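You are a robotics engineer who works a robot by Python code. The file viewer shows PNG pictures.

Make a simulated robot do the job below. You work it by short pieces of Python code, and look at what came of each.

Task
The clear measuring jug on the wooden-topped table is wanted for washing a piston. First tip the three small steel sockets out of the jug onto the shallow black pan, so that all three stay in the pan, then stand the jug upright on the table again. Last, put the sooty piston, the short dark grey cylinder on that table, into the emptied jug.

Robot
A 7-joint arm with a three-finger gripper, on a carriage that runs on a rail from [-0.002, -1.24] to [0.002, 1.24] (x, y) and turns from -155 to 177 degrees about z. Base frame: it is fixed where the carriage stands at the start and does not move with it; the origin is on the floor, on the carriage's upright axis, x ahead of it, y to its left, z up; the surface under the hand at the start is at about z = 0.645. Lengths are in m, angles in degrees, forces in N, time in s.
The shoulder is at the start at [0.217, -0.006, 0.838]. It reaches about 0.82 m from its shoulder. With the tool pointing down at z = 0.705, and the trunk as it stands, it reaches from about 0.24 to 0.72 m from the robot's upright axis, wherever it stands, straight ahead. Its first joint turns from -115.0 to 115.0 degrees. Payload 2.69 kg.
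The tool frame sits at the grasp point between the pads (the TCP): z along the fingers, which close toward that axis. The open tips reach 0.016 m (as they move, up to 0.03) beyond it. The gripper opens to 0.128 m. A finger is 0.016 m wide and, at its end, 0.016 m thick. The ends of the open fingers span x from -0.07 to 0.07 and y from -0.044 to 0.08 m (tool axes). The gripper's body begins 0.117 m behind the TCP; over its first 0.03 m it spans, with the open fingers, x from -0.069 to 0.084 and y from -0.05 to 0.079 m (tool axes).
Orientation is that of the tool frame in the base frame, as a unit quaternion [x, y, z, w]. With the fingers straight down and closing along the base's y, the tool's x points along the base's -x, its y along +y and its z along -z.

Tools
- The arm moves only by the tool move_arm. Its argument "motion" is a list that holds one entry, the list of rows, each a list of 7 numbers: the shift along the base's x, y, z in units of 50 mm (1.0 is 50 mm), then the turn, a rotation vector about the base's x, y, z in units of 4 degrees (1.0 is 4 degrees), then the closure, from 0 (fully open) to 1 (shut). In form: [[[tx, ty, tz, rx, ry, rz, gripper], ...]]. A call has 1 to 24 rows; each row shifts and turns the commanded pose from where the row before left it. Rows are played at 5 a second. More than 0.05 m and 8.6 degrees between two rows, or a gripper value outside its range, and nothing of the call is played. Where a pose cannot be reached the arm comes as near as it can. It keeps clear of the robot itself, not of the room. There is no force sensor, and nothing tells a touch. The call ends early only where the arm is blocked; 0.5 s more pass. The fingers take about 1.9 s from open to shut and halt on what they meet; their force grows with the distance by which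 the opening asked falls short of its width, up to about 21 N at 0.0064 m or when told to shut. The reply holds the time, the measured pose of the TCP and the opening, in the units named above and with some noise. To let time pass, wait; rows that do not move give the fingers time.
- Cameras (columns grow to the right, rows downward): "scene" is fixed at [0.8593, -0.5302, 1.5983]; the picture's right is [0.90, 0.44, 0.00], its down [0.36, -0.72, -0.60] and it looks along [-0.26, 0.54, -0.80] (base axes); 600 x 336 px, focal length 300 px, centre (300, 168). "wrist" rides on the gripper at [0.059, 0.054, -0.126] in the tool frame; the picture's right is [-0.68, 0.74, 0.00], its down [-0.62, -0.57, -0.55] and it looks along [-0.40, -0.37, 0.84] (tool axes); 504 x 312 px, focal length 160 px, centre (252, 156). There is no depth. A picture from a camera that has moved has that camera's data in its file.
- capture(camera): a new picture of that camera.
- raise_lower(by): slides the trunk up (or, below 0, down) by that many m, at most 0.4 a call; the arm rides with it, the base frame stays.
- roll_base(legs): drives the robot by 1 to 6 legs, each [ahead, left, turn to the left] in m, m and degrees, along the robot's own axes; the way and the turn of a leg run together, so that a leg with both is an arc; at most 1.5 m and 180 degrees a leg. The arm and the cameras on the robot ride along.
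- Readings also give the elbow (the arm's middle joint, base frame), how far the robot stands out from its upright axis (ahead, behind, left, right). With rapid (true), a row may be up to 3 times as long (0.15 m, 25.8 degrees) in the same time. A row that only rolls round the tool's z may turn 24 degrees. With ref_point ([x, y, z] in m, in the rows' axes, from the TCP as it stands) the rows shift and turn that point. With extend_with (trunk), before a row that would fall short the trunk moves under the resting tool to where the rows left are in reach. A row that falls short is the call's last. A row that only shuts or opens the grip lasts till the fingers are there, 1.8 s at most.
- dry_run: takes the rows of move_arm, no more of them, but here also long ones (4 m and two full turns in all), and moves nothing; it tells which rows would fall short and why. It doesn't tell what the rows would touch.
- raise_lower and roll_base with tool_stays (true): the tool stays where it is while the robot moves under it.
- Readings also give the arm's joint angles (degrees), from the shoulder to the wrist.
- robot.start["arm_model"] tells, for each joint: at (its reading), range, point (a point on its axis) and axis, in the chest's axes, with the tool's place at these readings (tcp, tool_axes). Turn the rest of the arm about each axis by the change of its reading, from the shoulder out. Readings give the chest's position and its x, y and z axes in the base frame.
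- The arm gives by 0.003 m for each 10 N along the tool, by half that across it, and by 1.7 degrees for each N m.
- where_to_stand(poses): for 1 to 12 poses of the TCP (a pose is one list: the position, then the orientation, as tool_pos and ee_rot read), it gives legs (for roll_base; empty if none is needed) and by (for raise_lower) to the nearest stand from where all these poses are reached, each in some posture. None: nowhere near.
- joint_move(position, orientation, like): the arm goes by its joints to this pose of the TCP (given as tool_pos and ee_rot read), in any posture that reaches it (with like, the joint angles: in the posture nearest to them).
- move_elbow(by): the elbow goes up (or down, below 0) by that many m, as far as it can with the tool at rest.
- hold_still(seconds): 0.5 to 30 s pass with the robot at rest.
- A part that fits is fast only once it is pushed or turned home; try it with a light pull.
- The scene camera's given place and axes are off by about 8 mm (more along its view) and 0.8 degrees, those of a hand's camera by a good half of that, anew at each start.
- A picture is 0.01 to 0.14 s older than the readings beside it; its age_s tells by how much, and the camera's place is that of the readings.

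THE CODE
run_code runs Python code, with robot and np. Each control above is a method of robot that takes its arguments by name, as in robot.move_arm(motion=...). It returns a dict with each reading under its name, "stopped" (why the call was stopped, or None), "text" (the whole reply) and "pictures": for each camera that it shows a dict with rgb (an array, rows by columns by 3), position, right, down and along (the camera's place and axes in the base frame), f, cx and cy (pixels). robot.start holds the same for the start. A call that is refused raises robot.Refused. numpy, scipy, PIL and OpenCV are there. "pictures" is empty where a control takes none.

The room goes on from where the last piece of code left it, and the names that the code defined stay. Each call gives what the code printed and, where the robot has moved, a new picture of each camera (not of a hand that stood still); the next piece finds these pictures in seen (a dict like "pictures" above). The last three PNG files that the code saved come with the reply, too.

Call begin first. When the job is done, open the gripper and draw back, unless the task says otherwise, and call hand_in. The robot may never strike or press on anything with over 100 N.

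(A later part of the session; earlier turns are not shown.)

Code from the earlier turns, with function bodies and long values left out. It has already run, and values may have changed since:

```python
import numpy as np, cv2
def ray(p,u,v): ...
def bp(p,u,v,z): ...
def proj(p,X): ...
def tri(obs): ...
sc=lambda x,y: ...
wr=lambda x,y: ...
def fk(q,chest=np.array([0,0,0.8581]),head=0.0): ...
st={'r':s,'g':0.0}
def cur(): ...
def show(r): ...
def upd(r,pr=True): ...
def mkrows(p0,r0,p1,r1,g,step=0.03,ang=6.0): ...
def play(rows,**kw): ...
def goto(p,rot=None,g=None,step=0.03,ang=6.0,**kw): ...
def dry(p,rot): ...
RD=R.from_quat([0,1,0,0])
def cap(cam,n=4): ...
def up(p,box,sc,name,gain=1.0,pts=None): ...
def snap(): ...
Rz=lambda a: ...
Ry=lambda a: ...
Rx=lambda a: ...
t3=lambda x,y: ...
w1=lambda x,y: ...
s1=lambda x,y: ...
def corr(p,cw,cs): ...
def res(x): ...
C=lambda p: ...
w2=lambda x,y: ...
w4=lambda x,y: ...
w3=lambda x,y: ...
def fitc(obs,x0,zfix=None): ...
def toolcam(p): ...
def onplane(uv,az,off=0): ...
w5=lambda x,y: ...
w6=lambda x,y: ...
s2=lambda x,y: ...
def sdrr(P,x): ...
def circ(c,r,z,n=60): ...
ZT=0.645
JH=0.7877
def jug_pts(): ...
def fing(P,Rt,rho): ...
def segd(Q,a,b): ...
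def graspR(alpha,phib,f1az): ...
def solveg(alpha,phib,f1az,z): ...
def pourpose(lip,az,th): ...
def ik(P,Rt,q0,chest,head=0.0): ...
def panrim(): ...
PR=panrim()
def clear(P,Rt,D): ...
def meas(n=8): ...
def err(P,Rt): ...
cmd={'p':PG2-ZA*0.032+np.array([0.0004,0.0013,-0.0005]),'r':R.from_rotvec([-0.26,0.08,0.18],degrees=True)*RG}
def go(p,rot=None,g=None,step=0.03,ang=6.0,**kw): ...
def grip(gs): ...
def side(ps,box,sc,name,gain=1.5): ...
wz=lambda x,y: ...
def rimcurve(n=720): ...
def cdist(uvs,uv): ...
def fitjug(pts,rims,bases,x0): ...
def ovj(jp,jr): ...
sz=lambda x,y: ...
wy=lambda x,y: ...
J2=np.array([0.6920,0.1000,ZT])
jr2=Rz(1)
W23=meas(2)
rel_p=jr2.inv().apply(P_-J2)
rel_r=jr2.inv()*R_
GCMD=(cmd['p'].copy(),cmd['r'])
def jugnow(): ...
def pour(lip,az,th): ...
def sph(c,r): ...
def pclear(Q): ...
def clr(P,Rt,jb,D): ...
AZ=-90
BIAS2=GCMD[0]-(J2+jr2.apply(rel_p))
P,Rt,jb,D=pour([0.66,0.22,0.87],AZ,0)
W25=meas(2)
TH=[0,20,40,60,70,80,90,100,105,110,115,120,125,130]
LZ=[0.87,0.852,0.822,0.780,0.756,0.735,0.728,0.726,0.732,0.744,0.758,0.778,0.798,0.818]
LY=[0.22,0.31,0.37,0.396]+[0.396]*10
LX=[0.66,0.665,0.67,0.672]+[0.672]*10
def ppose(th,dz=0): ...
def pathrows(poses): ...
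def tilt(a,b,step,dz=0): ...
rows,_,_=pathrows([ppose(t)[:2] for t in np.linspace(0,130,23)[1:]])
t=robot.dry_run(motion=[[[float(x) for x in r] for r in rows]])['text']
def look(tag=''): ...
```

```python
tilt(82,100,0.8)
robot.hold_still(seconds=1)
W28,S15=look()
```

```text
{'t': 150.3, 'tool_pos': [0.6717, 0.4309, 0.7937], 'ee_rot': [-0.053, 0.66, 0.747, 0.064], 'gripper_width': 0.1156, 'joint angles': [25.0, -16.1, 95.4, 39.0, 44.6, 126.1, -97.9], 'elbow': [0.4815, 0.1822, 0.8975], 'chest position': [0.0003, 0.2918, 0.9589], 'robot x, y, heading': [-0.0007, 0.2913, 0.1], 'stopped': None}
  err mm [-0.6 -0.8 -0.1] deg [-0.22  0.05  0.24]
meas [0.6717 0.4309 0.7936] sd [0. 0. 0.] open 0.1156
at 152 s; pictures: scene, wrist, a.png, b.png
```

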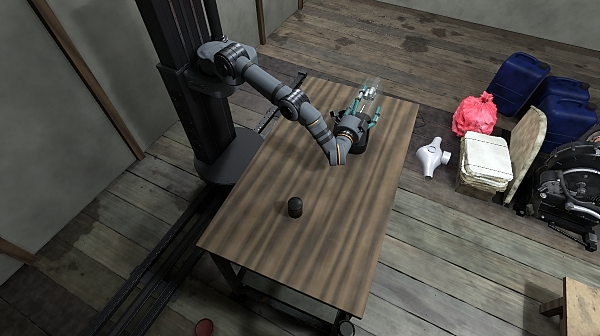

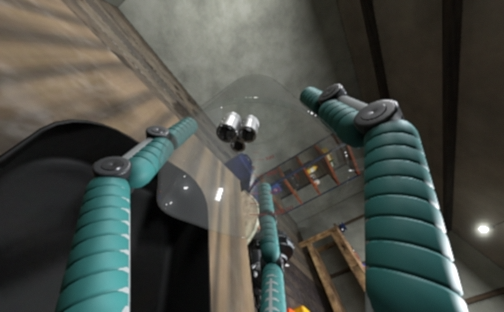

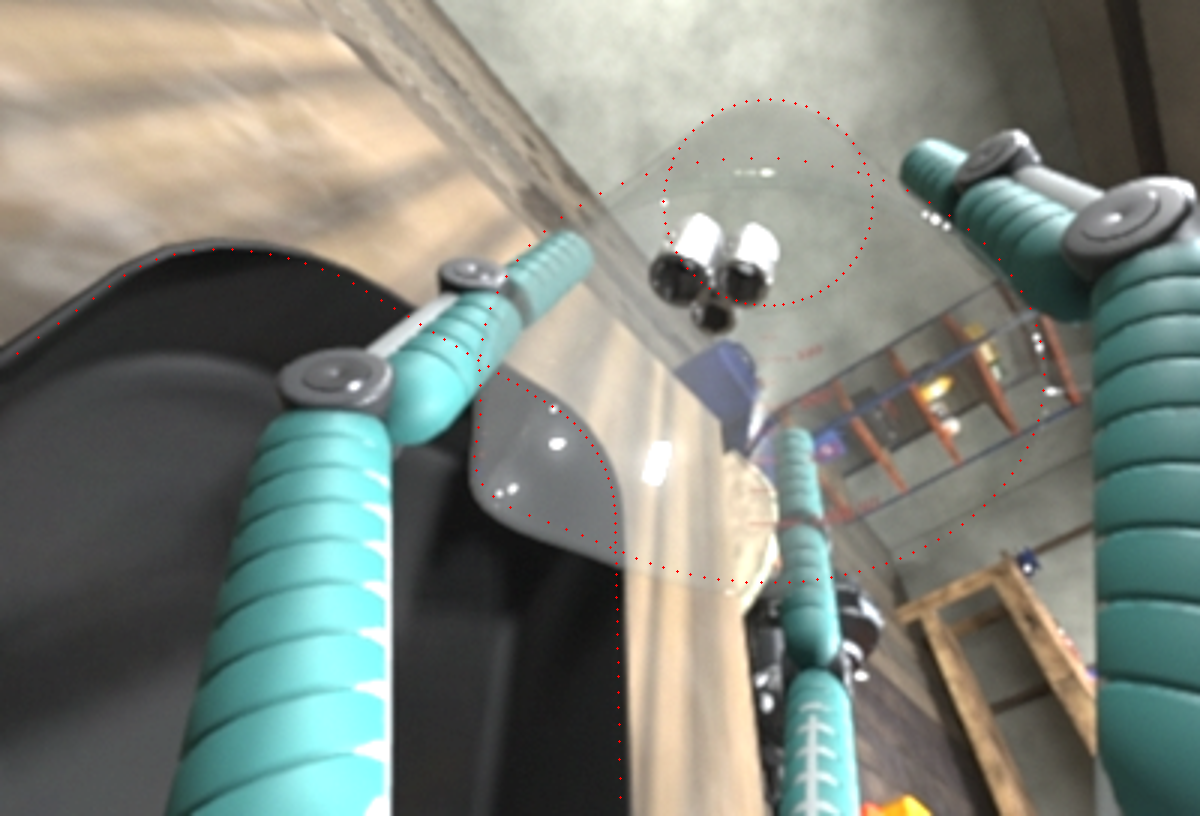

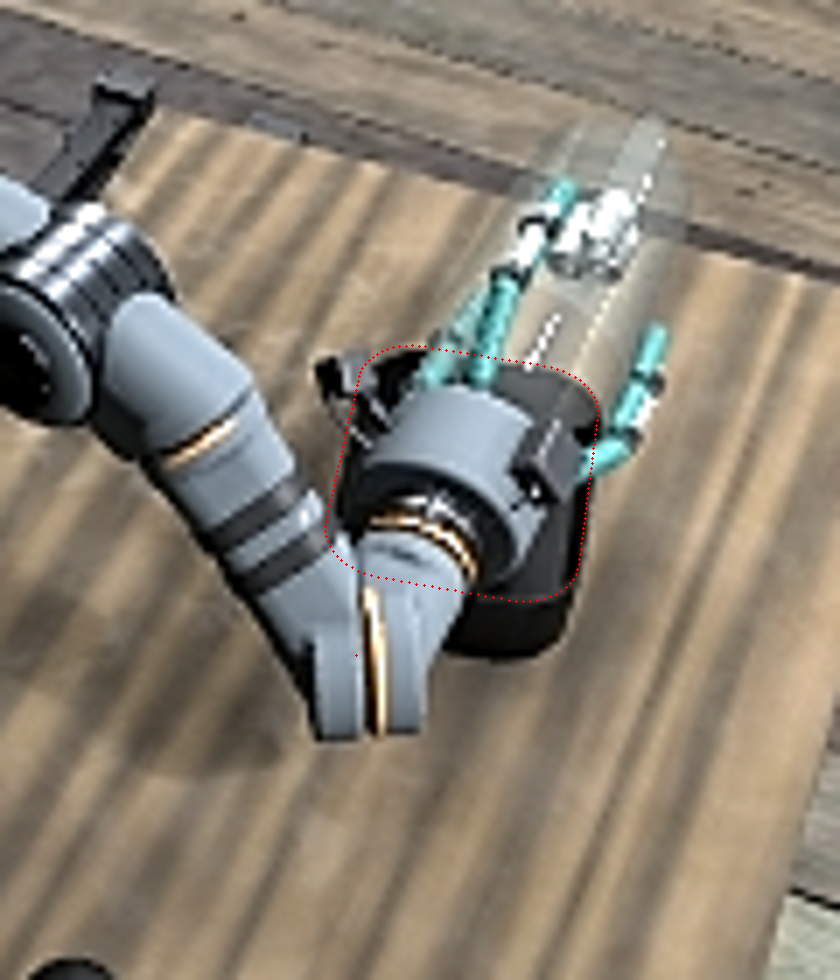

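```python
r=upd(robot.raise_lower(by=-0.04,tool_stays=True));err(cmd['p'],cmd['r'])
frames=[]
th=100
for nxt in (102,104,106):
    tilt(th,nxt,0.4);th=nxt
    robot.hold_still(seconds=1)
    frames.append(cap('wrist',1))
side(frames,(100,70,320,290),2,'c.png',1.3)
W29,S16=look()
```

```text
{'t': 153.7, 'tool_pos': [0.6704, 0.4303, 0.793], 'ee_rot': [-0.053, 0.661, 0.746, 0.064], 'gripper_width': 0.1156, 'joint angles': [29.5, -22.1, 85.6, 50.1, 46.5, 124.3, -98.1], 'elbow': [0.4828, 0.177, 0.9029], 'chest position': [0.0001, 0.2921, 0.9146], 'robot x, y, heading': [-0.0007, 0.2913, 0.1], 'stopped': None}
  err mm [-1.9 -1.4 -0.8] deg [-0.38  0.05  0.23]
{'t': 155.1, 'tool_pos': [0.6724, 0.4287, 0.7966], 'ee_rot': [-0.054, 0.645, 0.759, 0.066], 'gripper_width': 0.1156, 'joint angles': [29.4, -21.9, 87.4, 48.0, 46.4, 127.0, -99.4], 'elbow': [0.4825, 0.1754, 0.8931], 'chest position': [0.0002, 0.2921, 0.9146], 'robot x, y, heading': [-0.0007, 0.2913, 0.1], 'stopped': None}
  err mm [ 0.1 -0.6 -0.8] deg [-0.02 -0.24  0.32]
{'t': 157.1, 'tool_pos': [0.6727, 0.4251, 0.8016], 'ee_rot': [-0.052, 0.635, 0.768, 0.067], 'gripper_width': 0.1156, 'joint angles': [29.5, -21.9, 88.4, 46.6, 46.3, 129.0, -100.1], 'elbow': [0.4856, 0.1753, 0.888], 'chest position': [0.0002, 0.2921, 0.9146], 'robot x, y, heading': [-0.0007, 0.2913, 0.1], 'stopped': None}
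  err mm [ 0.4 -1.7  0.7] deg [-0.46 -0.16  0.21]
{'t': 159.6, 'tool_pos': [0.6723, 0.4231, 0.8052], 'ee_rot': [-0.048, 0.62, 0.78, 0.067], 'gripper_width': 0.1156, 'joint angles': [29.6, -21.9, 89.7, 45.3, 46.4, 131.6, -101.0], 'elbow': [0.4835, 0.1753, 0.8795], 'chest position': [0.0002, 0.2921, 0.9146], 'robot x, y, heading': [-0.0007, 0.2913, 0.1], 'stopped': None}
  err mm [-0.  -1.3 -0.4] deg [-0.24  0.14  0.1 ]
meas [0.6721 0.4232 0.8053] sd [0. 0. 0.] open 0.1156
at 162 s; pictures: scene, wrist, c.png, a.png, b.png
```

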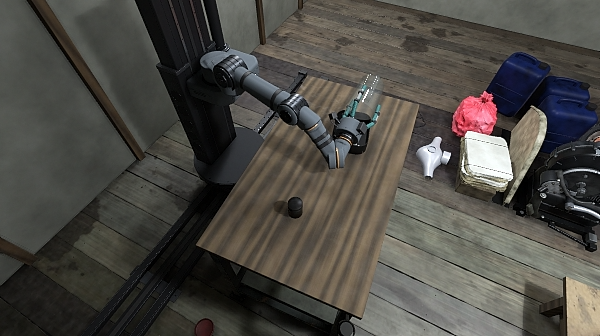

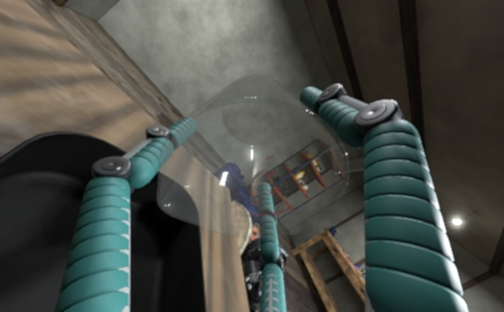

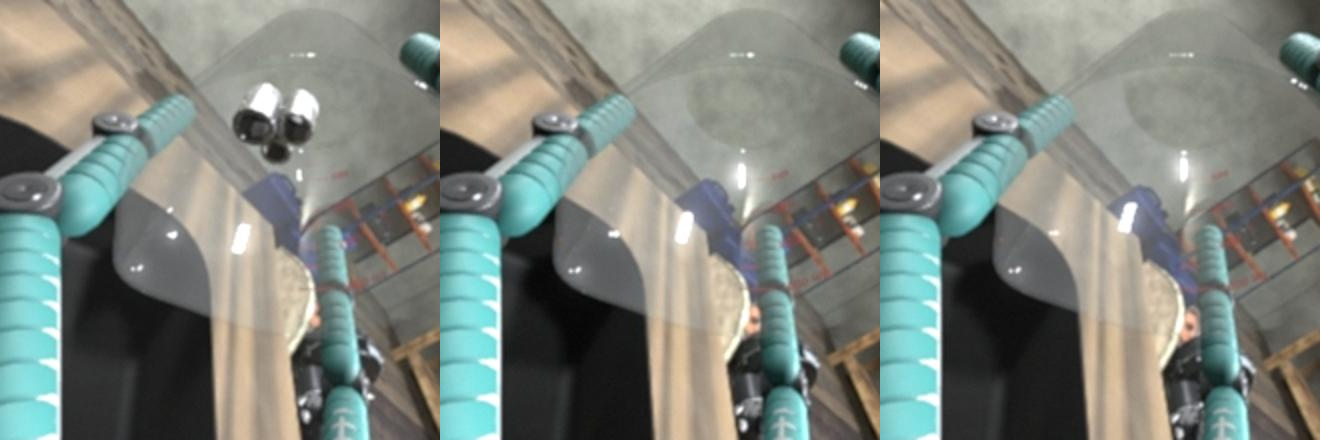

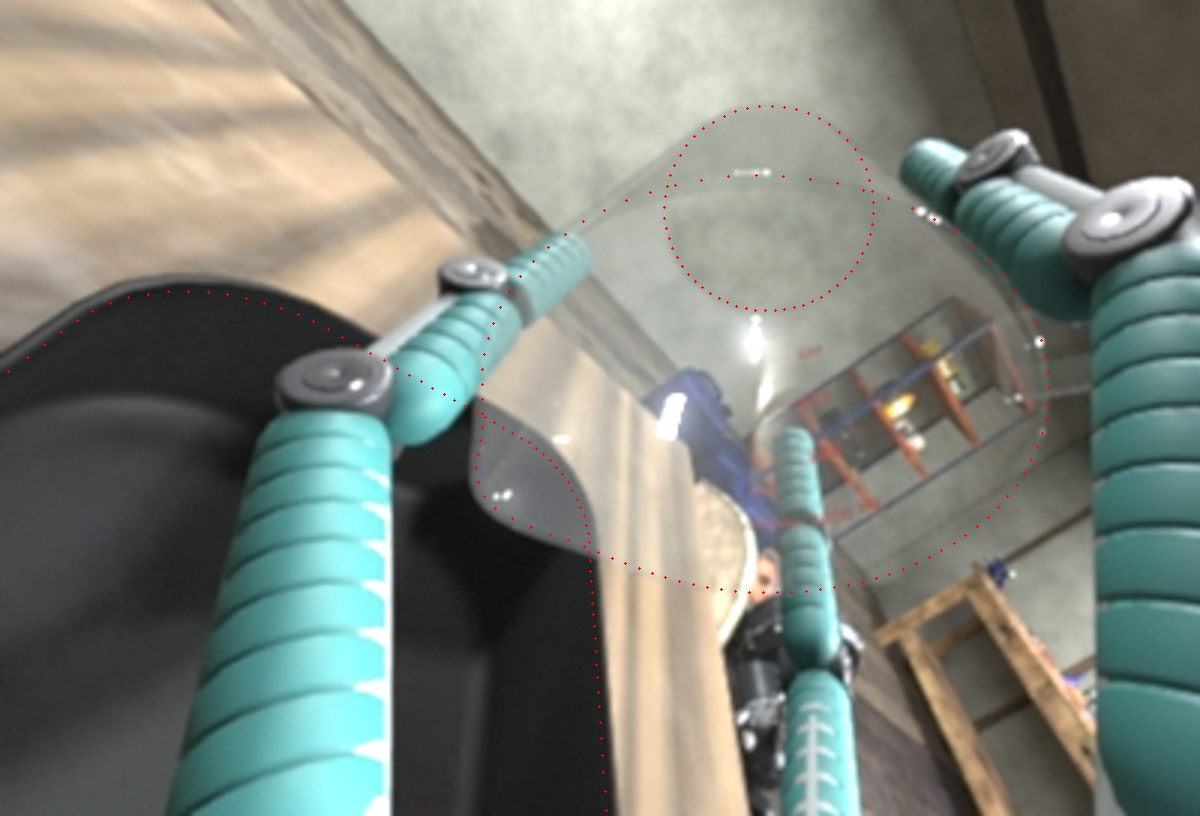

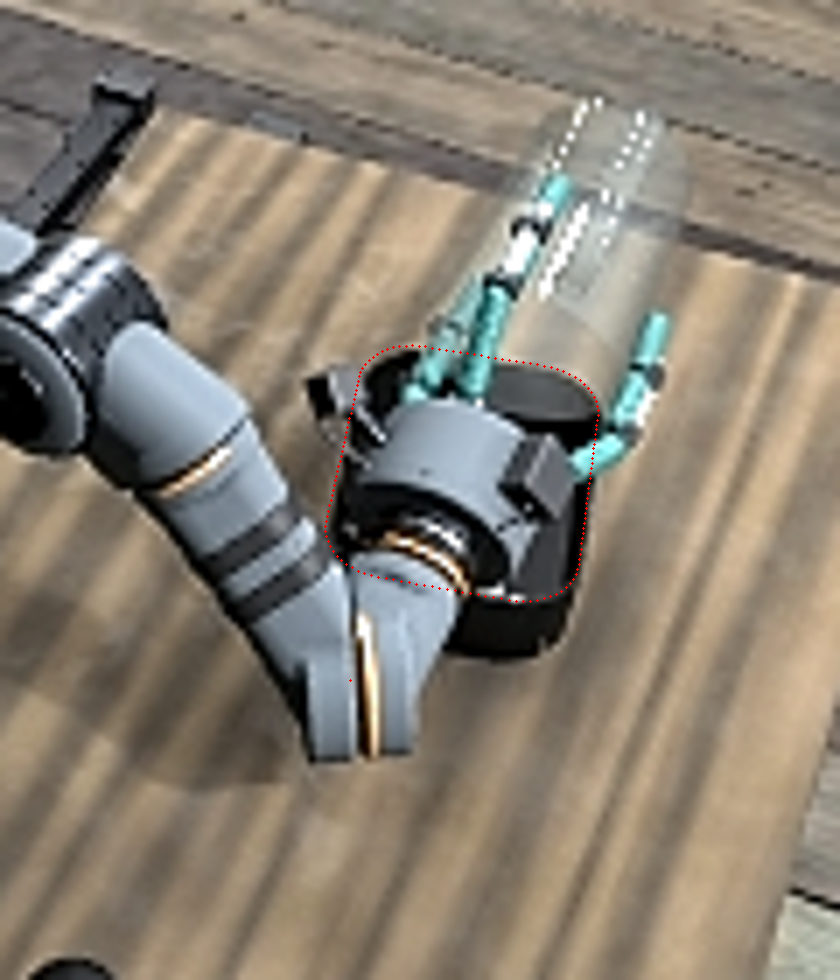

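```python
P,Rt,_,_=ppose(106,0.015);go(P,Rt,step=0.005)
tilt(106,50,2.5,0.015)
S17=cap('scene')
up(C(S17),(315,95,390,170),12,'b.png',1.0)
```

```text
{'t': 162.8, 'tool_pos': [0.6715, 0.4222, 0.8217], 'ee_rot': [-0.048, 0.62, 0.78, 0.067], 'gripper_width': 0.1156, 'joint angles': [30.7, -23.4, 86.5, 48.5, 46.8, 131.2, -100.8], 'elbow': [0.48, 0.1737, 0.8968], 'chest position': [0.0001, 0.2922, 0.9146], 'robot x, y, heading': [-0.0007, 0.2913, 0.1], 'stopped': None}
  err mm [-0.8 -2.2  1.1] deg [-0.24  0.14  0.1 ]
{'t': 167.7, 'tool_pos': [0.6714, 0.4549, 0.8322], 'ee_rot': [-0.075, 0.914, 0.396, 0.037], 'gripper_width': 0.1156, 'joint angles': [20.5, -22.3, 47.0, 66.9, 25.2, 85.8, -51.3], 'elbow': [0.4425, 0.2447, 1.0889], 'chest position': [0.0, 0.2921, 0.9146], 'robot x, y, heading': [-0.0007, 0.2912, 0.1], 'stopped': None}
  err mm [ 0.1 -3.  -0.1] deg [-0.43  0.06  0.03]
at 168 s; pictures: scene, wrist, b.png
```

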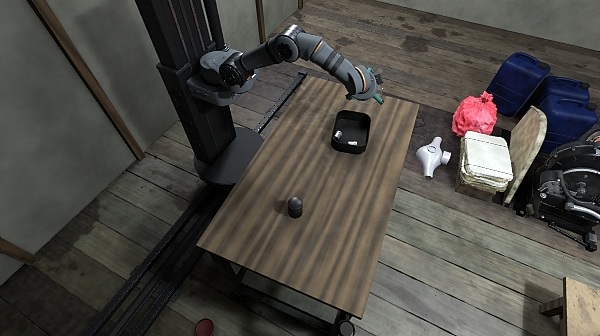

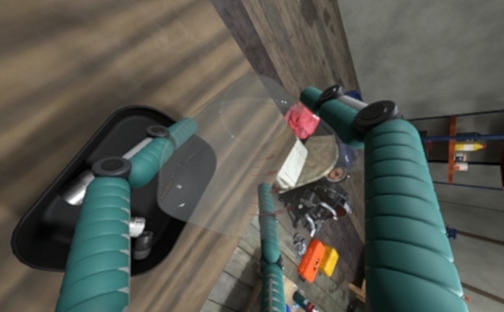

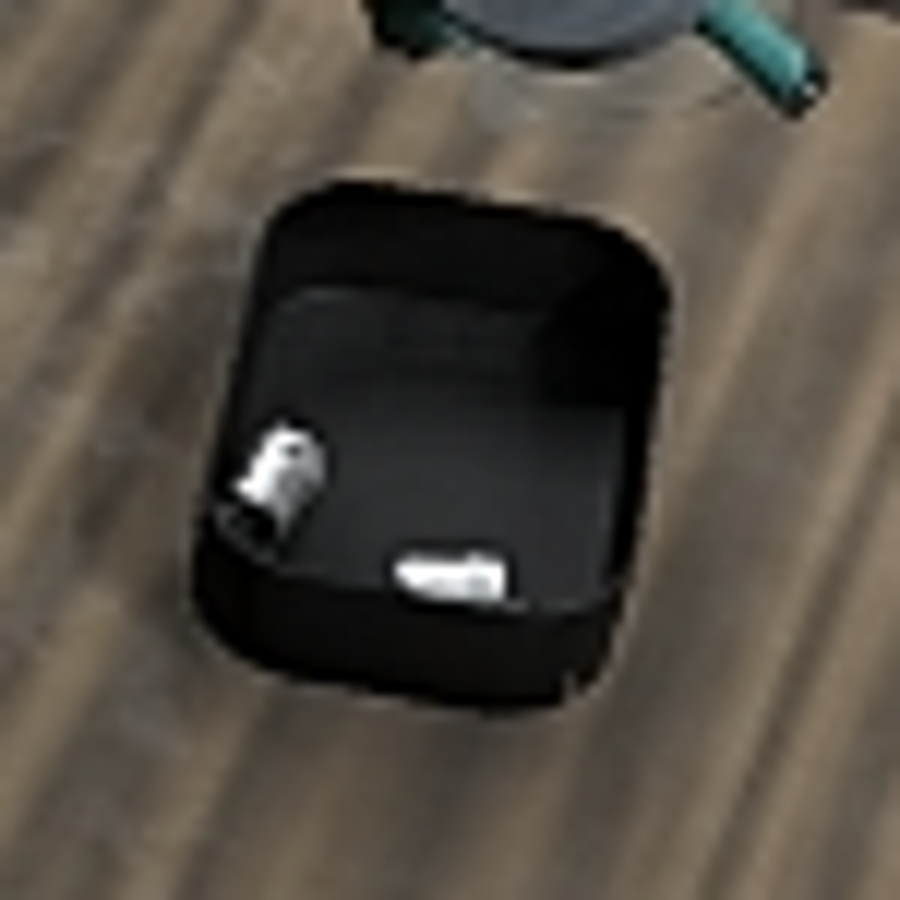

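```python
r=upd(robot.raise_lower(by=0.06,tool_stays=True))
tilt(50,0,3,0.015)
def jugpose(base,yaw):
    D=Rz(yaw);return np.array(base)+D.apply(rel_p),D*rel_r
P,Rt=jugpose([0.66,0.16,0.73],5)
go(P,Rt,step=0.012,ang=5)
r=upd(robot.raise_lower(by=0.07,tool_stays=True))
r=upd(robot.roll_base(legs=[[0,-0.19,0]],tool_stays=True))
meas(1);err(cmd['p'],cmd['r'])
go(*jugpose([0.68,0.10,0.67],5),step=0.01)
for x in (0.715,0.722,0.727,0.732):
    print(x,dry(*jugpose([x,0.091,0.645],5)))
```

```text
{'t': 169.3, 'tool_pos': [0.6699, 0.4565, 0.8306], 'ee_rot': [-0.074, 0.914, 0.397, 0.038], 'gripper_width': 0.1156, 'joint angles': [22.7, -25.3, 53.1, 71.0, 31.8, 77.1, -56.4], 'elbow': [0.4548, 0.2415, 1.1275], 'chest position': [0.0001, 0.2915, 0.98], 'robot x, y, heading': [-0.0007, 0.2913, 0.1], 'stopped': None}
{'t': 173.1, 'tool_pos': [0.6605, 0.2779, 0.8392], 'ee_rot': [-0.083, 0.996, -0.026, 0.002], 'gripper_width': 0.1156, 'joint angles': [14.3, -19.4, 41.7, 69.4, -26.3, 81.3, -26.5], 'elbow': [0.4266, 0.2706, 1.1698], 'chest position': [0.0001, 0.2914, 0.9799], 'robot x, y, heading': [-0.0007, 0.2912, 0.1], 'stopped': None}
  err mm [ 0.2 -2.7  1.1] deg [-0.27  0.05 -0.09]
{'t': 176.7, 'tool_pos': [0.657, 0.1573, 0.8253], 'ee_rot': [0.54, 0.841, -0.02, -0.016], 'gripper_width': 0.1156, 'joint angles': [14.9, -4.0, 47.5, 61.4, -27.2, 87.6, 29.4], 'elbow': [0.444, 0.2057, 1.1477], 'chest position': [0.0001, 0.2914, 0.98], 'robot x, y, heading': [-0.0007, 0.2913, 0.1], 'stopped': None}
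  err mm [-0.8 -1.7 -0.5] deg [ 0.27  0.33 -0.03]
{'t': 178.4, 'tool_pos': [0.657, 0.1577, 0.8246], 'ee_rot': [0.539, 0.842, -0.02, -0.015], 'gripper_width': 0.1156, 'joint angles': [15.8, -5.3, 52.5, 68.5, -21.8, 72.4, 35.5], 'elbow': [0.4597, 0.2042, 1.1936], 'chest position': [0.0011, 0.2911, 1.0481], 'robot x, y, heading': [-0.0007, 0.2913, 0.1], 'stopped': None}
{'t': 182.6, 'tool_pos': [0.657, 0.1604, 0.8258], 'ee_rot': [0.539, 0.842, -0.021, -0.016], 'gripper_width': 0.1156, 'joint angles': [2.0, -10.5, 50.6, 72.5, -20.1, 70.3, 54.7], 'elbow': [0.4578, 0.1352, 1.201], 'chest position': [0.0008, 0.1036, 1.0491], 'robot x, y, heading': [0.0009, 0.1058, 0.0], 'stopped': None}
meas [0.6569 0.1604 0.8258] sd [0. 0. 0.] open 0.1156
  err mm [-0.9  1.4  0. ] deg [0.18 0.39 0.13]
{'t': 185.5, 'tool_pos': [0.6757, 0.0998, 0.7652], 'ee_rot': [0.54, 0.841, -0.02, -0.015], 'gripper_width': 0.1156, 'joint angles': [5.5, -7.5, 60.5, 67.1, -18.7, 64.7, 50.4], 'elbow': [0.4825, 0.0951, 1.1565], 'chest position': [0.0006, 0.1038, 1.0491], 'robot x, y, heading': [0.0009, 0.1059, 0.0], 'stopped': None}
  err mm [-2.1  0.8 -0.6] deg [ 0.21  0.23 -0.03]
0.715 every row is in reach
0.722 every row is in reach
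0.727 every row is in reach
0.732 every row is in reach
at 185 s; pictures: scene, wrist
```

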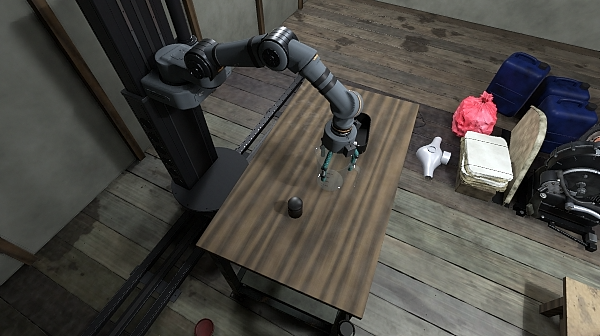

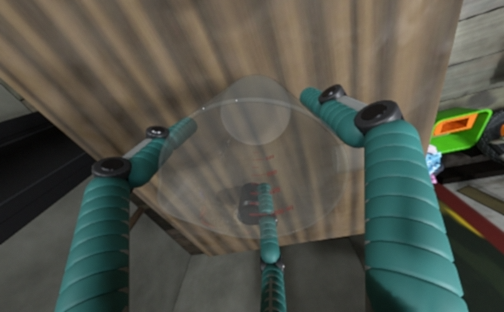

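```python
J3=np.array([0.727,0.091,ZT])
P,Rt=jugpose(J3+[0,0,0.018],5);go(P,Rt,step=0.005)
P,Rt=jugpose(J3+[0,0,0.008],5);go(P,Rt,step=0.003)
W30=meas(2);print(jugnow()[0],jugnow()[1].as_rotvec(degrees=True))
side([W23,W30],(130,50,370,260),3,'a.png')
```

```text
{'t': 187.8, 'tool_pos': [0.7231, 0.0915, 0.7568], 'ee_rot': [0.539, 0.842, -0.022, -0.015], 'gripper_width': 0.1156, 'joint angles': [2.5, -2.6, 77.2, 31.1, -27.2, 88.8, 39.6], 'elbow': [0.506, 0.0988, 1.077], 'chest position': [0.0009, 0.1038, 1.0491], 'robot x, y, heading': [0.0009, 0.106, 0.0], 'stopped': None}
  err mm [-1.7  1.5 -2. ] deg [0.02 0.36 0.13]
{'t': 189.0, 'tool_pos': [0.723, 0.0896, 0.7478], 'ee_rot': [0.539, 0.842, -0.021, -0.016], 'gripper_width': 0.1156, 'joint angles': [2.5, -2.5, 78.6, 30.6, -26.7, 87.7, 39.9], 'elbow': [0.5047, 0.0951, 1.0708], 'chest position': [0.0007, 0.1037, 1.0491], 'robot x, y, heading': [0.0009, 0.1059, 0.0], 'stopped': None}
  err mm [-1.8 -0.4 -1. ] deg [0.18 0.39 0.13]
meas [0.7231 0.0898 0.748 ] sd [0. 0. 0.] open 0.1156
[0.7247 0.0908 0.6522] [0.0357 0.3575 5.1287]
at 190 s; pictures: scene, wrist, a.png
```

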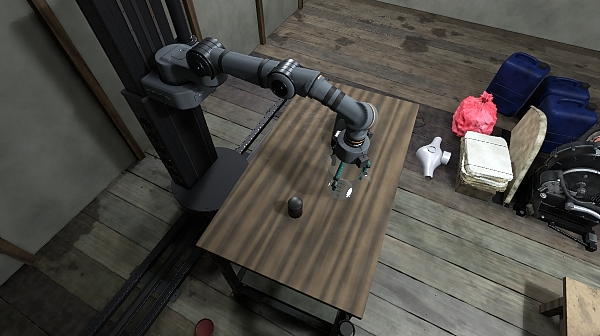

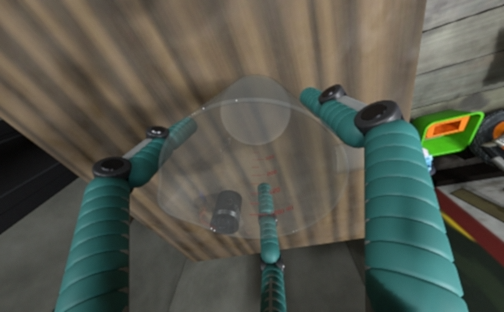

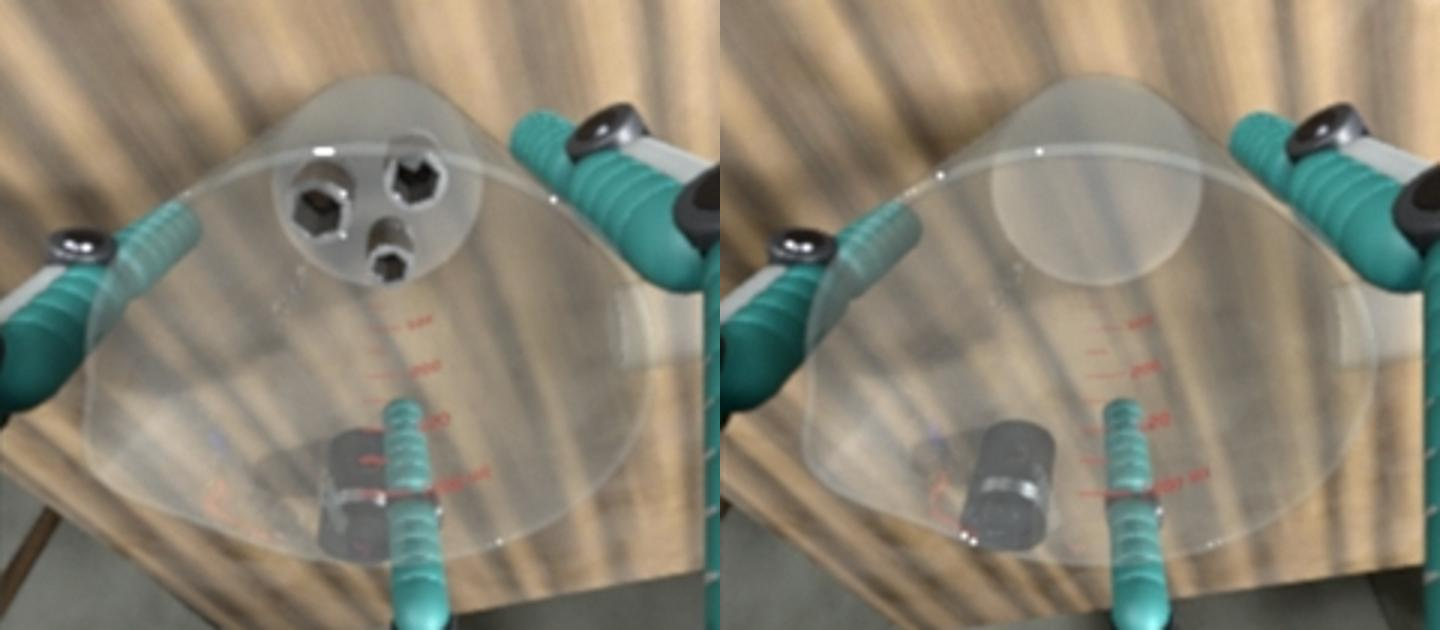

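```python
P,Rt=jugpose(J3+[0.0025,0,-0.0005],5);Rt=Ry(-0.3)*Rt;go(P,Rt,step=0.002)
W31=meas(2);print(jugnow()[0],jugnow()[1].as_rotvec(degrees=True))
jp3,jr3=jugnow()
```

```text
{'t': 191.3, 'tool_pos': [0.7281, 0.0915, 0.742], 'ee_rot': [0.539, 0.842, -0.019, -0.01], 'gripper_width': 0.1156, 'joint angles': [1.7, -1.5, 82.2, 24.1, -28.0, 90.7, 38.7], 'elbow': [0.505, 0.1003, 1.0518], 'chest position': [-0.0005, 0.1035, 1.0476], 'robot x, y, heading': [0.0009, 0.1059, 0.0], 'stopped': None}
  err mm [0.8 1.5 1.7] deg [-0.   -0.01  0.14]
meas [0.7282 0.0914 0.742 ] sd [0. 0. 0.] open 0.1156
[0.7308 0.0926 0.6462] [ 0.1315 -0.2025  5.0838]
at 192 s; pictures: scene, wrist
```

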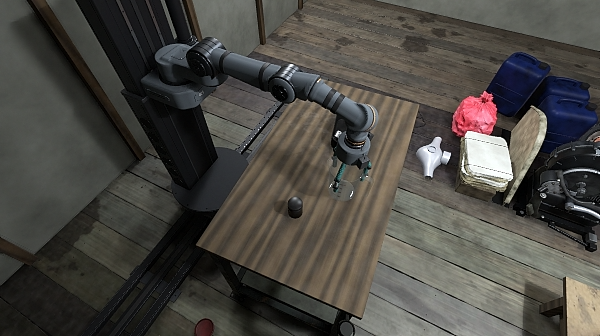

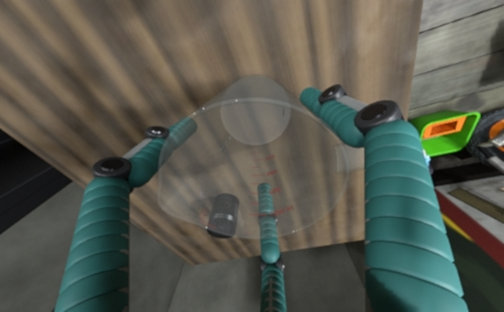

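```python
go(cmd['p']+[0,0,-0.001])
meas(1);jp3,jr3=jugnow();print(jp3)
grip([0.11,0.11,0.06,0.06,0.0,0.0,0.0])
W32=meas(2);S18=cap('scene');err(cmd['p'],cmd['r'])
jp3[2]=ZT;jr3=Rz(5)
up(C(W32),(110,40,390,290),4,'a.png',2.0,ovj(jp3,jr3)[:2])
```

```text
{'t': 192.6, 'tool_pos': [0.728, 0.0913, 0.7419], 'ee_rot': [0.539, 0.842, -0.018, -0.01], 'gripper_width': 0.1156, 'joint angles': [2.0, -1.8, 81.3, 26.1, -27.3, 89.1, 39.2], 'elbow': [0.5063, 0.0968, 1.0568], 'chest position': [-0.0004, 0.1037, 1.0475], 'robot x, y, heading': [0.0009, 0.106, 0.0], 'stopped': None}
  err mm [0.7 1.3 2.6] deg [ 0.1  -0.07  0.14]
meas [0.7281 0.0913 0.7419] sd [0. 0. 0.] open 0.1156
[0.7309 0.0927 0.6461]
{'t': 194.8, 'tool_pos': [0.727, 0.0905, 0.737], 'ee_rot': [0.538, 0.842, -0.018, -0.015], 'gripper_width': 0.1281, 'joint angles': [2.1, -1.9, 81.4, 26.6, -26.9, 88.7, 39.1], 'elbow': [0.5067, 0.0965, 1.0557], 'chest position': [-0.0004, 0.1016, 1.0461], 'robot x, y, heading': [0.0009, 0.1059, 0.0], 'stopped': None}
meas [0.727  0.0905 0.737 ] sd [0. 0. 0.] open 0.1281
  err mm [-0.3  0.5 -2.3] deg [0.41 0.41 0.22]
at 196 s; pictures: scene, wrist, a.png
```

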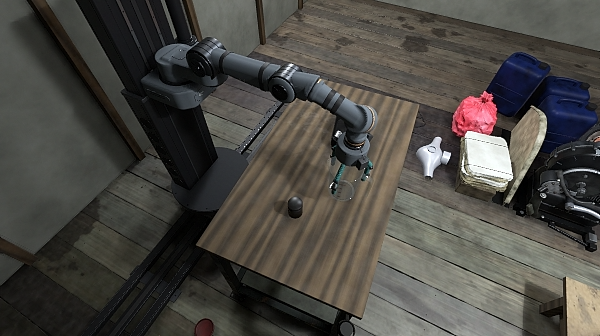

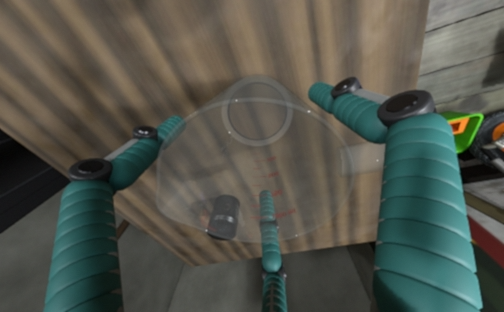

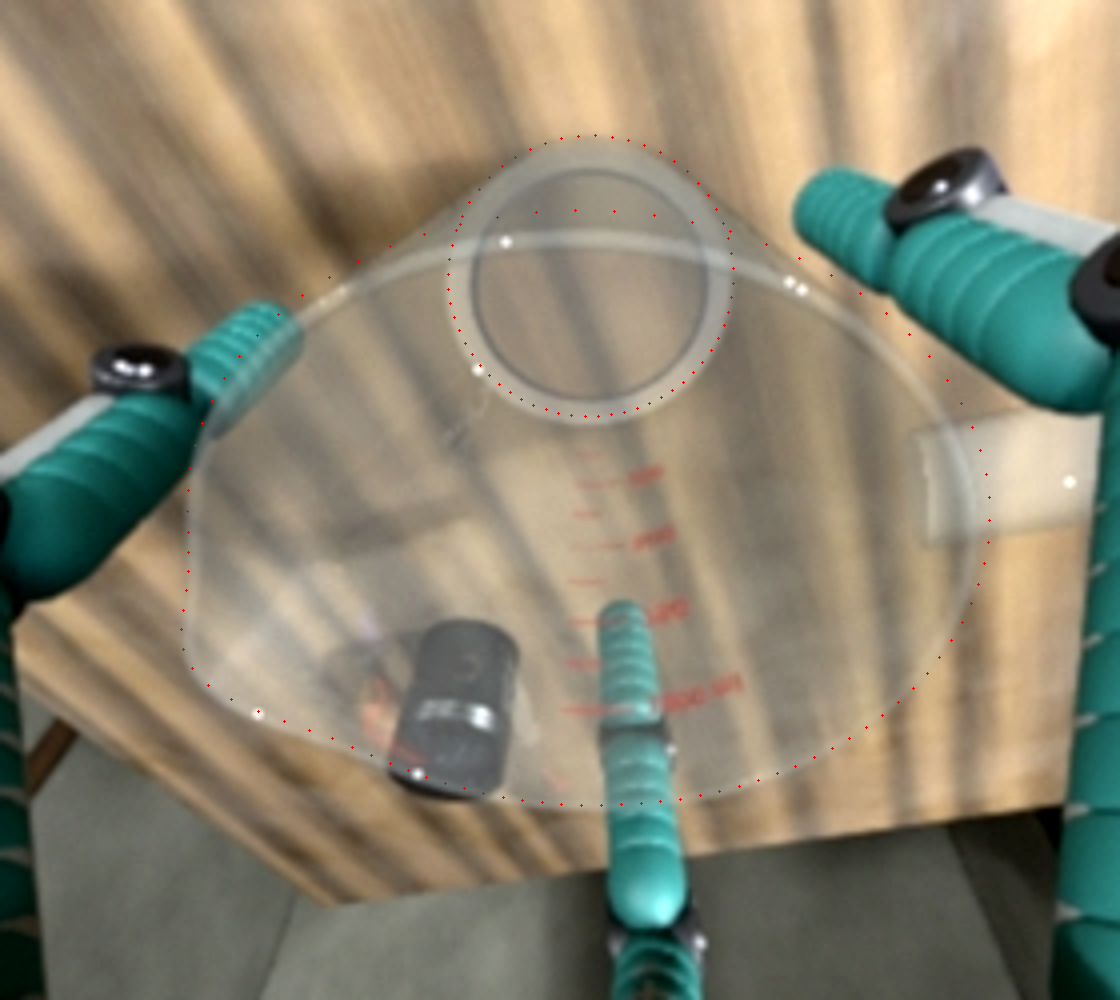

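```python
c=cmd['p']+[0.0024,0.001,0]
go([c[0],c[1],JH+0.04],graspR(0,24,24),step=0.004)
W33=meas(2)
up(C(W33),(150,20,360,210),5,'a.png',2.0,ovj(jp3,jr3)[:2])
go([0.66,0.16,0.86],graspR(0,24,40),step=0.02)
go([0.60,0.35,0.84],RD,step=0.025)
W34=meas(2);S19=cap('scene')
up(C(W34),(150,20,390,210),5,'b.png',1.2,[PR])
```

```text
{'t': 200.8, 'tool_pos': [0.7267, 0.0916, 0.8262], 'ee_rot': [0.546, 0.838, 0.0, -0.003], 'gripper_width': 0.1281, 'joint angles': [3.1, -2.6, 67.5, 35.6, -27.4, 92.4, 38.0], 'elbow': [0.498, 0.089, 1.1237], 'chest position': [-0.0006, 0.1016, 1.0461], 'robot x, y, heading': [0.0009, 0.1059, 0.0], 'stopped': None}
  err mm [-3.   0.6 -1.5] deg [ 0.19  0.29 -0.17]
meas [0.7269 0.0916 0.8258] sd [0. 0. 0.] open 0.1281
{'t': 203.5, 'tool_pos': [0.6592, 0.1599, 0.8566], 'ee_rot': [0.424, 0.906, -0.003, -0.003], 'gripper_width': 0.1281, 'joint angles': [2.8, -11.3, 45.5, 74.6, -19.8, 71.1, 38.9], 'elbow': [0.4437, 0.1288, 1.2243], 'chest position': [-0.0004, 0.1016, 1.0461], 'robot x, y, heading': [0.0009, 0.106, 0.0], 'stopped': None}
  err mm [-0.8 -0.1 -3.4] deg [-0.17  0.46 -0.16]
{'t': 205.8, 'tool_pos': [0.6001, 0.3487, 0.839], 'ee_rot': [-0.001, 1.0, -0.003, -0.004], 'gripper_width': 0.1281, 'joint angles': [-7.3, -23.1, 46.9, 76.4, -18.4, 67.2, 12.1], 'elbow': [0.4176, 0.2419, 1.2211], 'chest position': [-0.0004, 0.1014, 1.0461], 'robot x, y, heading': [0.0009, 0.1059, 0.0], 'stopped': None}
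  err mm [ 0.1 -1.3 -1. ] deg [-0.34  0.46  0.11]
meas [0.6003 0.3489 0.8389] sd [0. 0. 0.] open 0.1281
at 207 s; pictures: scene, wrist, a.png, b.png
```

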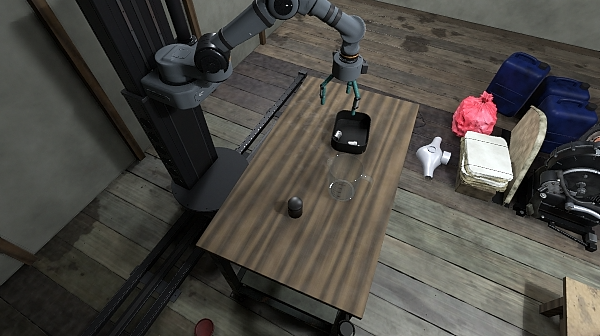

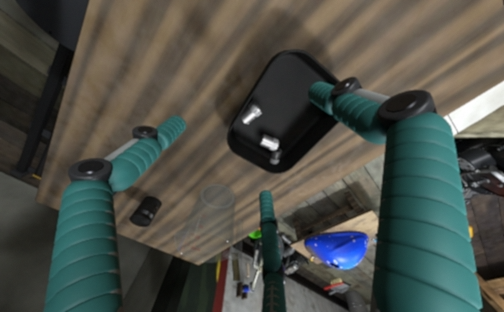

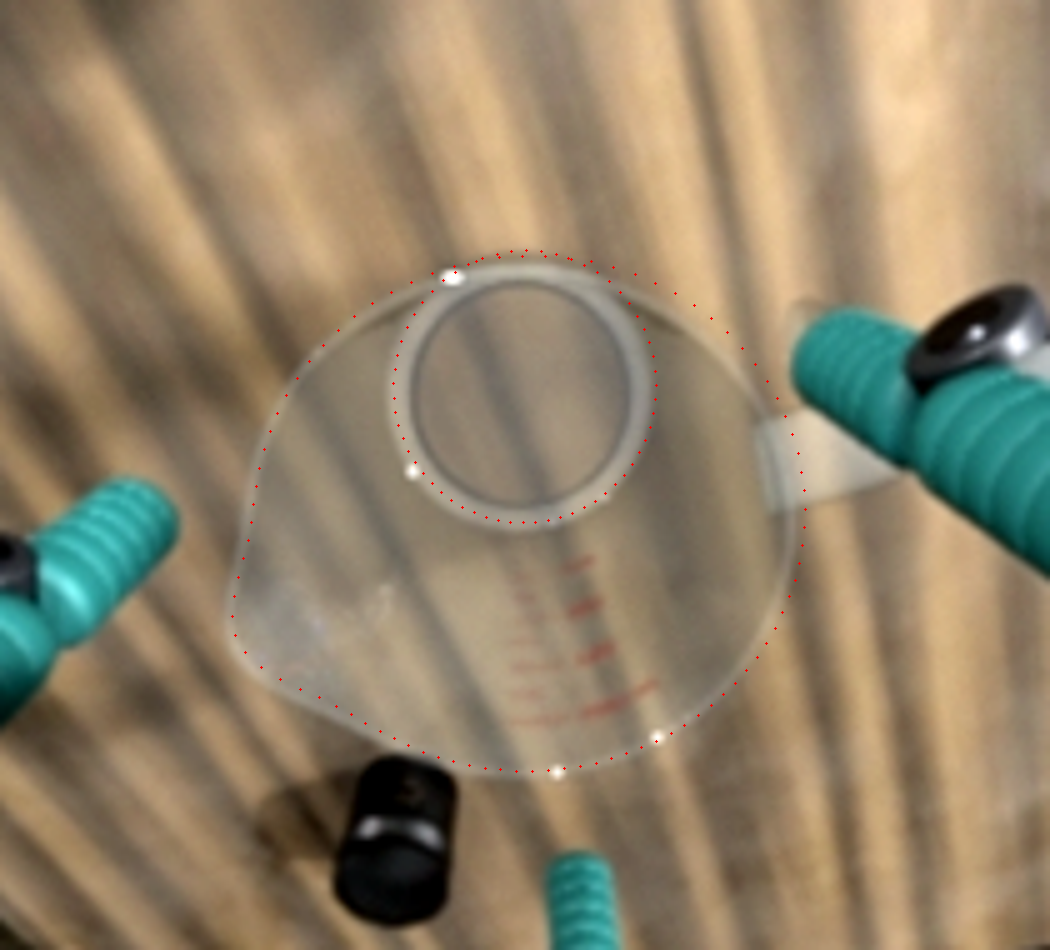

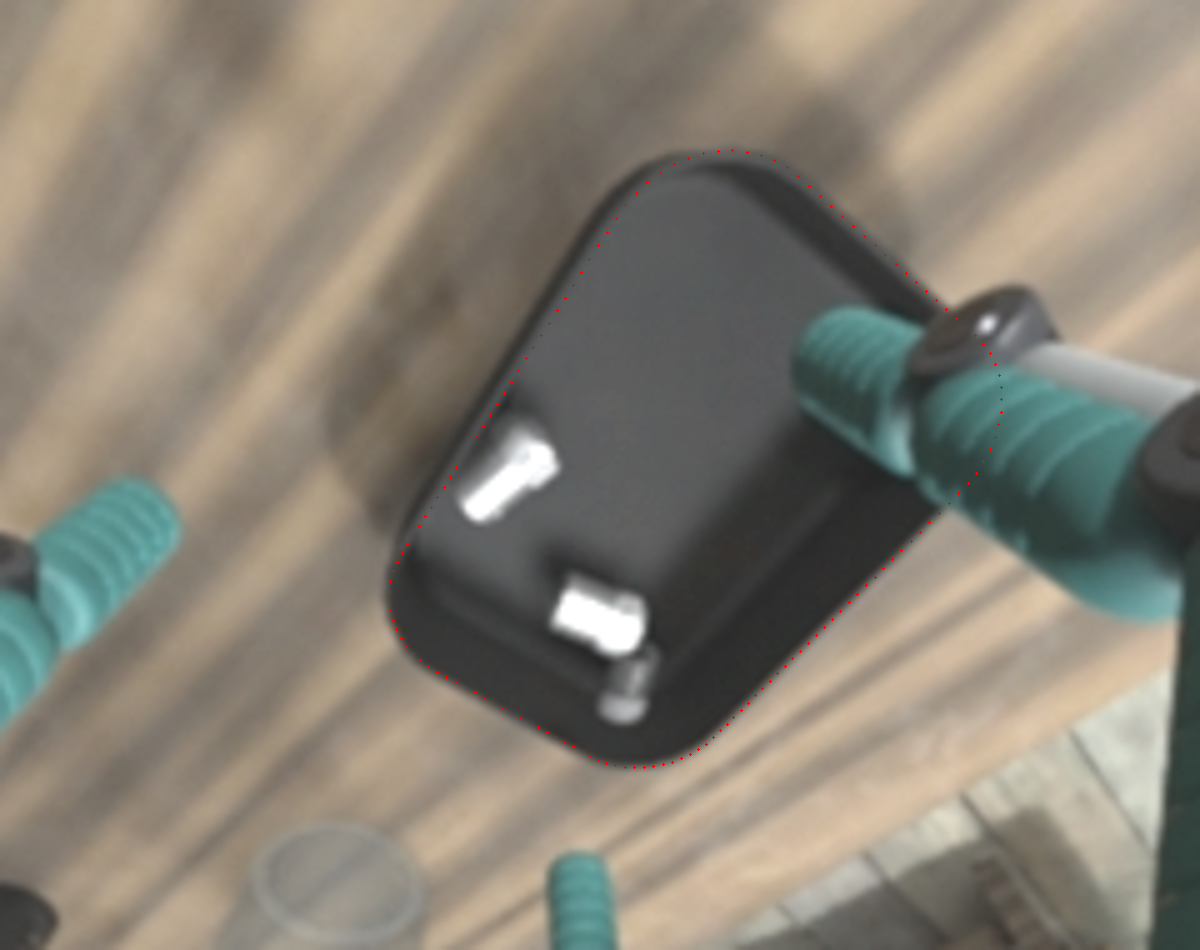

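```python
go([0.58,0.12,0.87],RD,step=0.025)
go([0.60,-0.06,0.85],RD,step=0.025)
go([0.619,-0.07,0.76],RD,step=0.015)
W35=meas(3)
go([0.619,-0.07,0.76],graspR(0,0,0),step=0.015,ang=8)
W36=meas(3)
up(C(W35),(205,60,305,160),9,'a.png',2.0)
up(C(W36),(205,60,305,160),9,'b.png',2.0)
```

```text
{'t': 209.2, 'tool_pos': [0.5784, 0.119, 0.8668], 'ee_rot': [-0.001, 1.0, -0.002, -0.004], 'gripper_width': 0.1281, 'joint angles': [16.4, -25.8, 30.8, 100.8, -15.4, 57.0, -5.6], 'elbow': [0.3877, 0.0866, 1.2787], 'chest position': [-0.0004, 0.1016, 1.0459], 'robot x, y, heading': [0.0009, 0.1059, 0.0], 'stopped': None}
  err mm [-1.6 -1.  -3.2] deg [-0.23  0.46  0.11]
{'t': 211.3, 'tool_pos': [0.5977, -0.0621, 0.8481], 'ee_rot': [0.0, 1.0, -0.002, -0.005], 'gripper_width': 0.1281, 'joint angles': [28.7, -16.4, 39.4, 89.4, -16.7, 60.5, -28.3], 'elbow': [0.4013, -0.0146, 1.2456], 'chest position': [-0.0004, 0.1016, 1.0459], 'robot x, y, heading': [0.0009, 0.1059, 0.0], 'stopped': None}
  err mm [-2.3 -2.1 -1.9] deg [-0.23  0.57  0.  ]
{'t': 213.2, 'tool_pos': [0.6167, -0.0712, 0.7588], 'ee_rot': [0.0, 1.0, -0.004, -0.004], 'gripper_width': 0.1281, 'joint angles': [28.1, -14.9, 53.6, 85.0, -13.5, 48.8, -25.5], 'elbow': [0.4423, -0.0275, 1.1906], 'chest position': [-0.0005, 0.1017, 1.0459], 'robot x, y, heading': [0.0009, 0.106, 0.0], 'stopped': None}
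  err mm [-2.3 -1.2 -1.2] deg [-0.46  0.46  0.  ]
meas [ 0.6165 -0.0712  0.759 ] sd [0. 0. 0.] open 0.1281
{'t': 217.5, 'tool_pos': [0.6171, -0.0701, 0.7583], 'ee_rot': [0.708, 0.706, 0.0, -0.004], 'gripper_width': 0.1281, 'joint angles': [17.6, -0.4, 52.9, 86.6, -12.1, 47.6, 60.3], 'elbow': [0.4483, -0.017, 1.1911], 'chest position': [-0.0004, 0.1017, 1.0459], 'robot x, y, heading': [0.0009, 0.106, 0.0], 'stopped': None}
  err mm [-1.9 -0.1 -1.7] deg [ 0.32  0.32 -0.16]
meas [ 0.6169 -0.0704  0.7582] sd [0. 0. 0.] open 0.1281
at 219 s; pictures: scene, wrist, a.png, b.png
```

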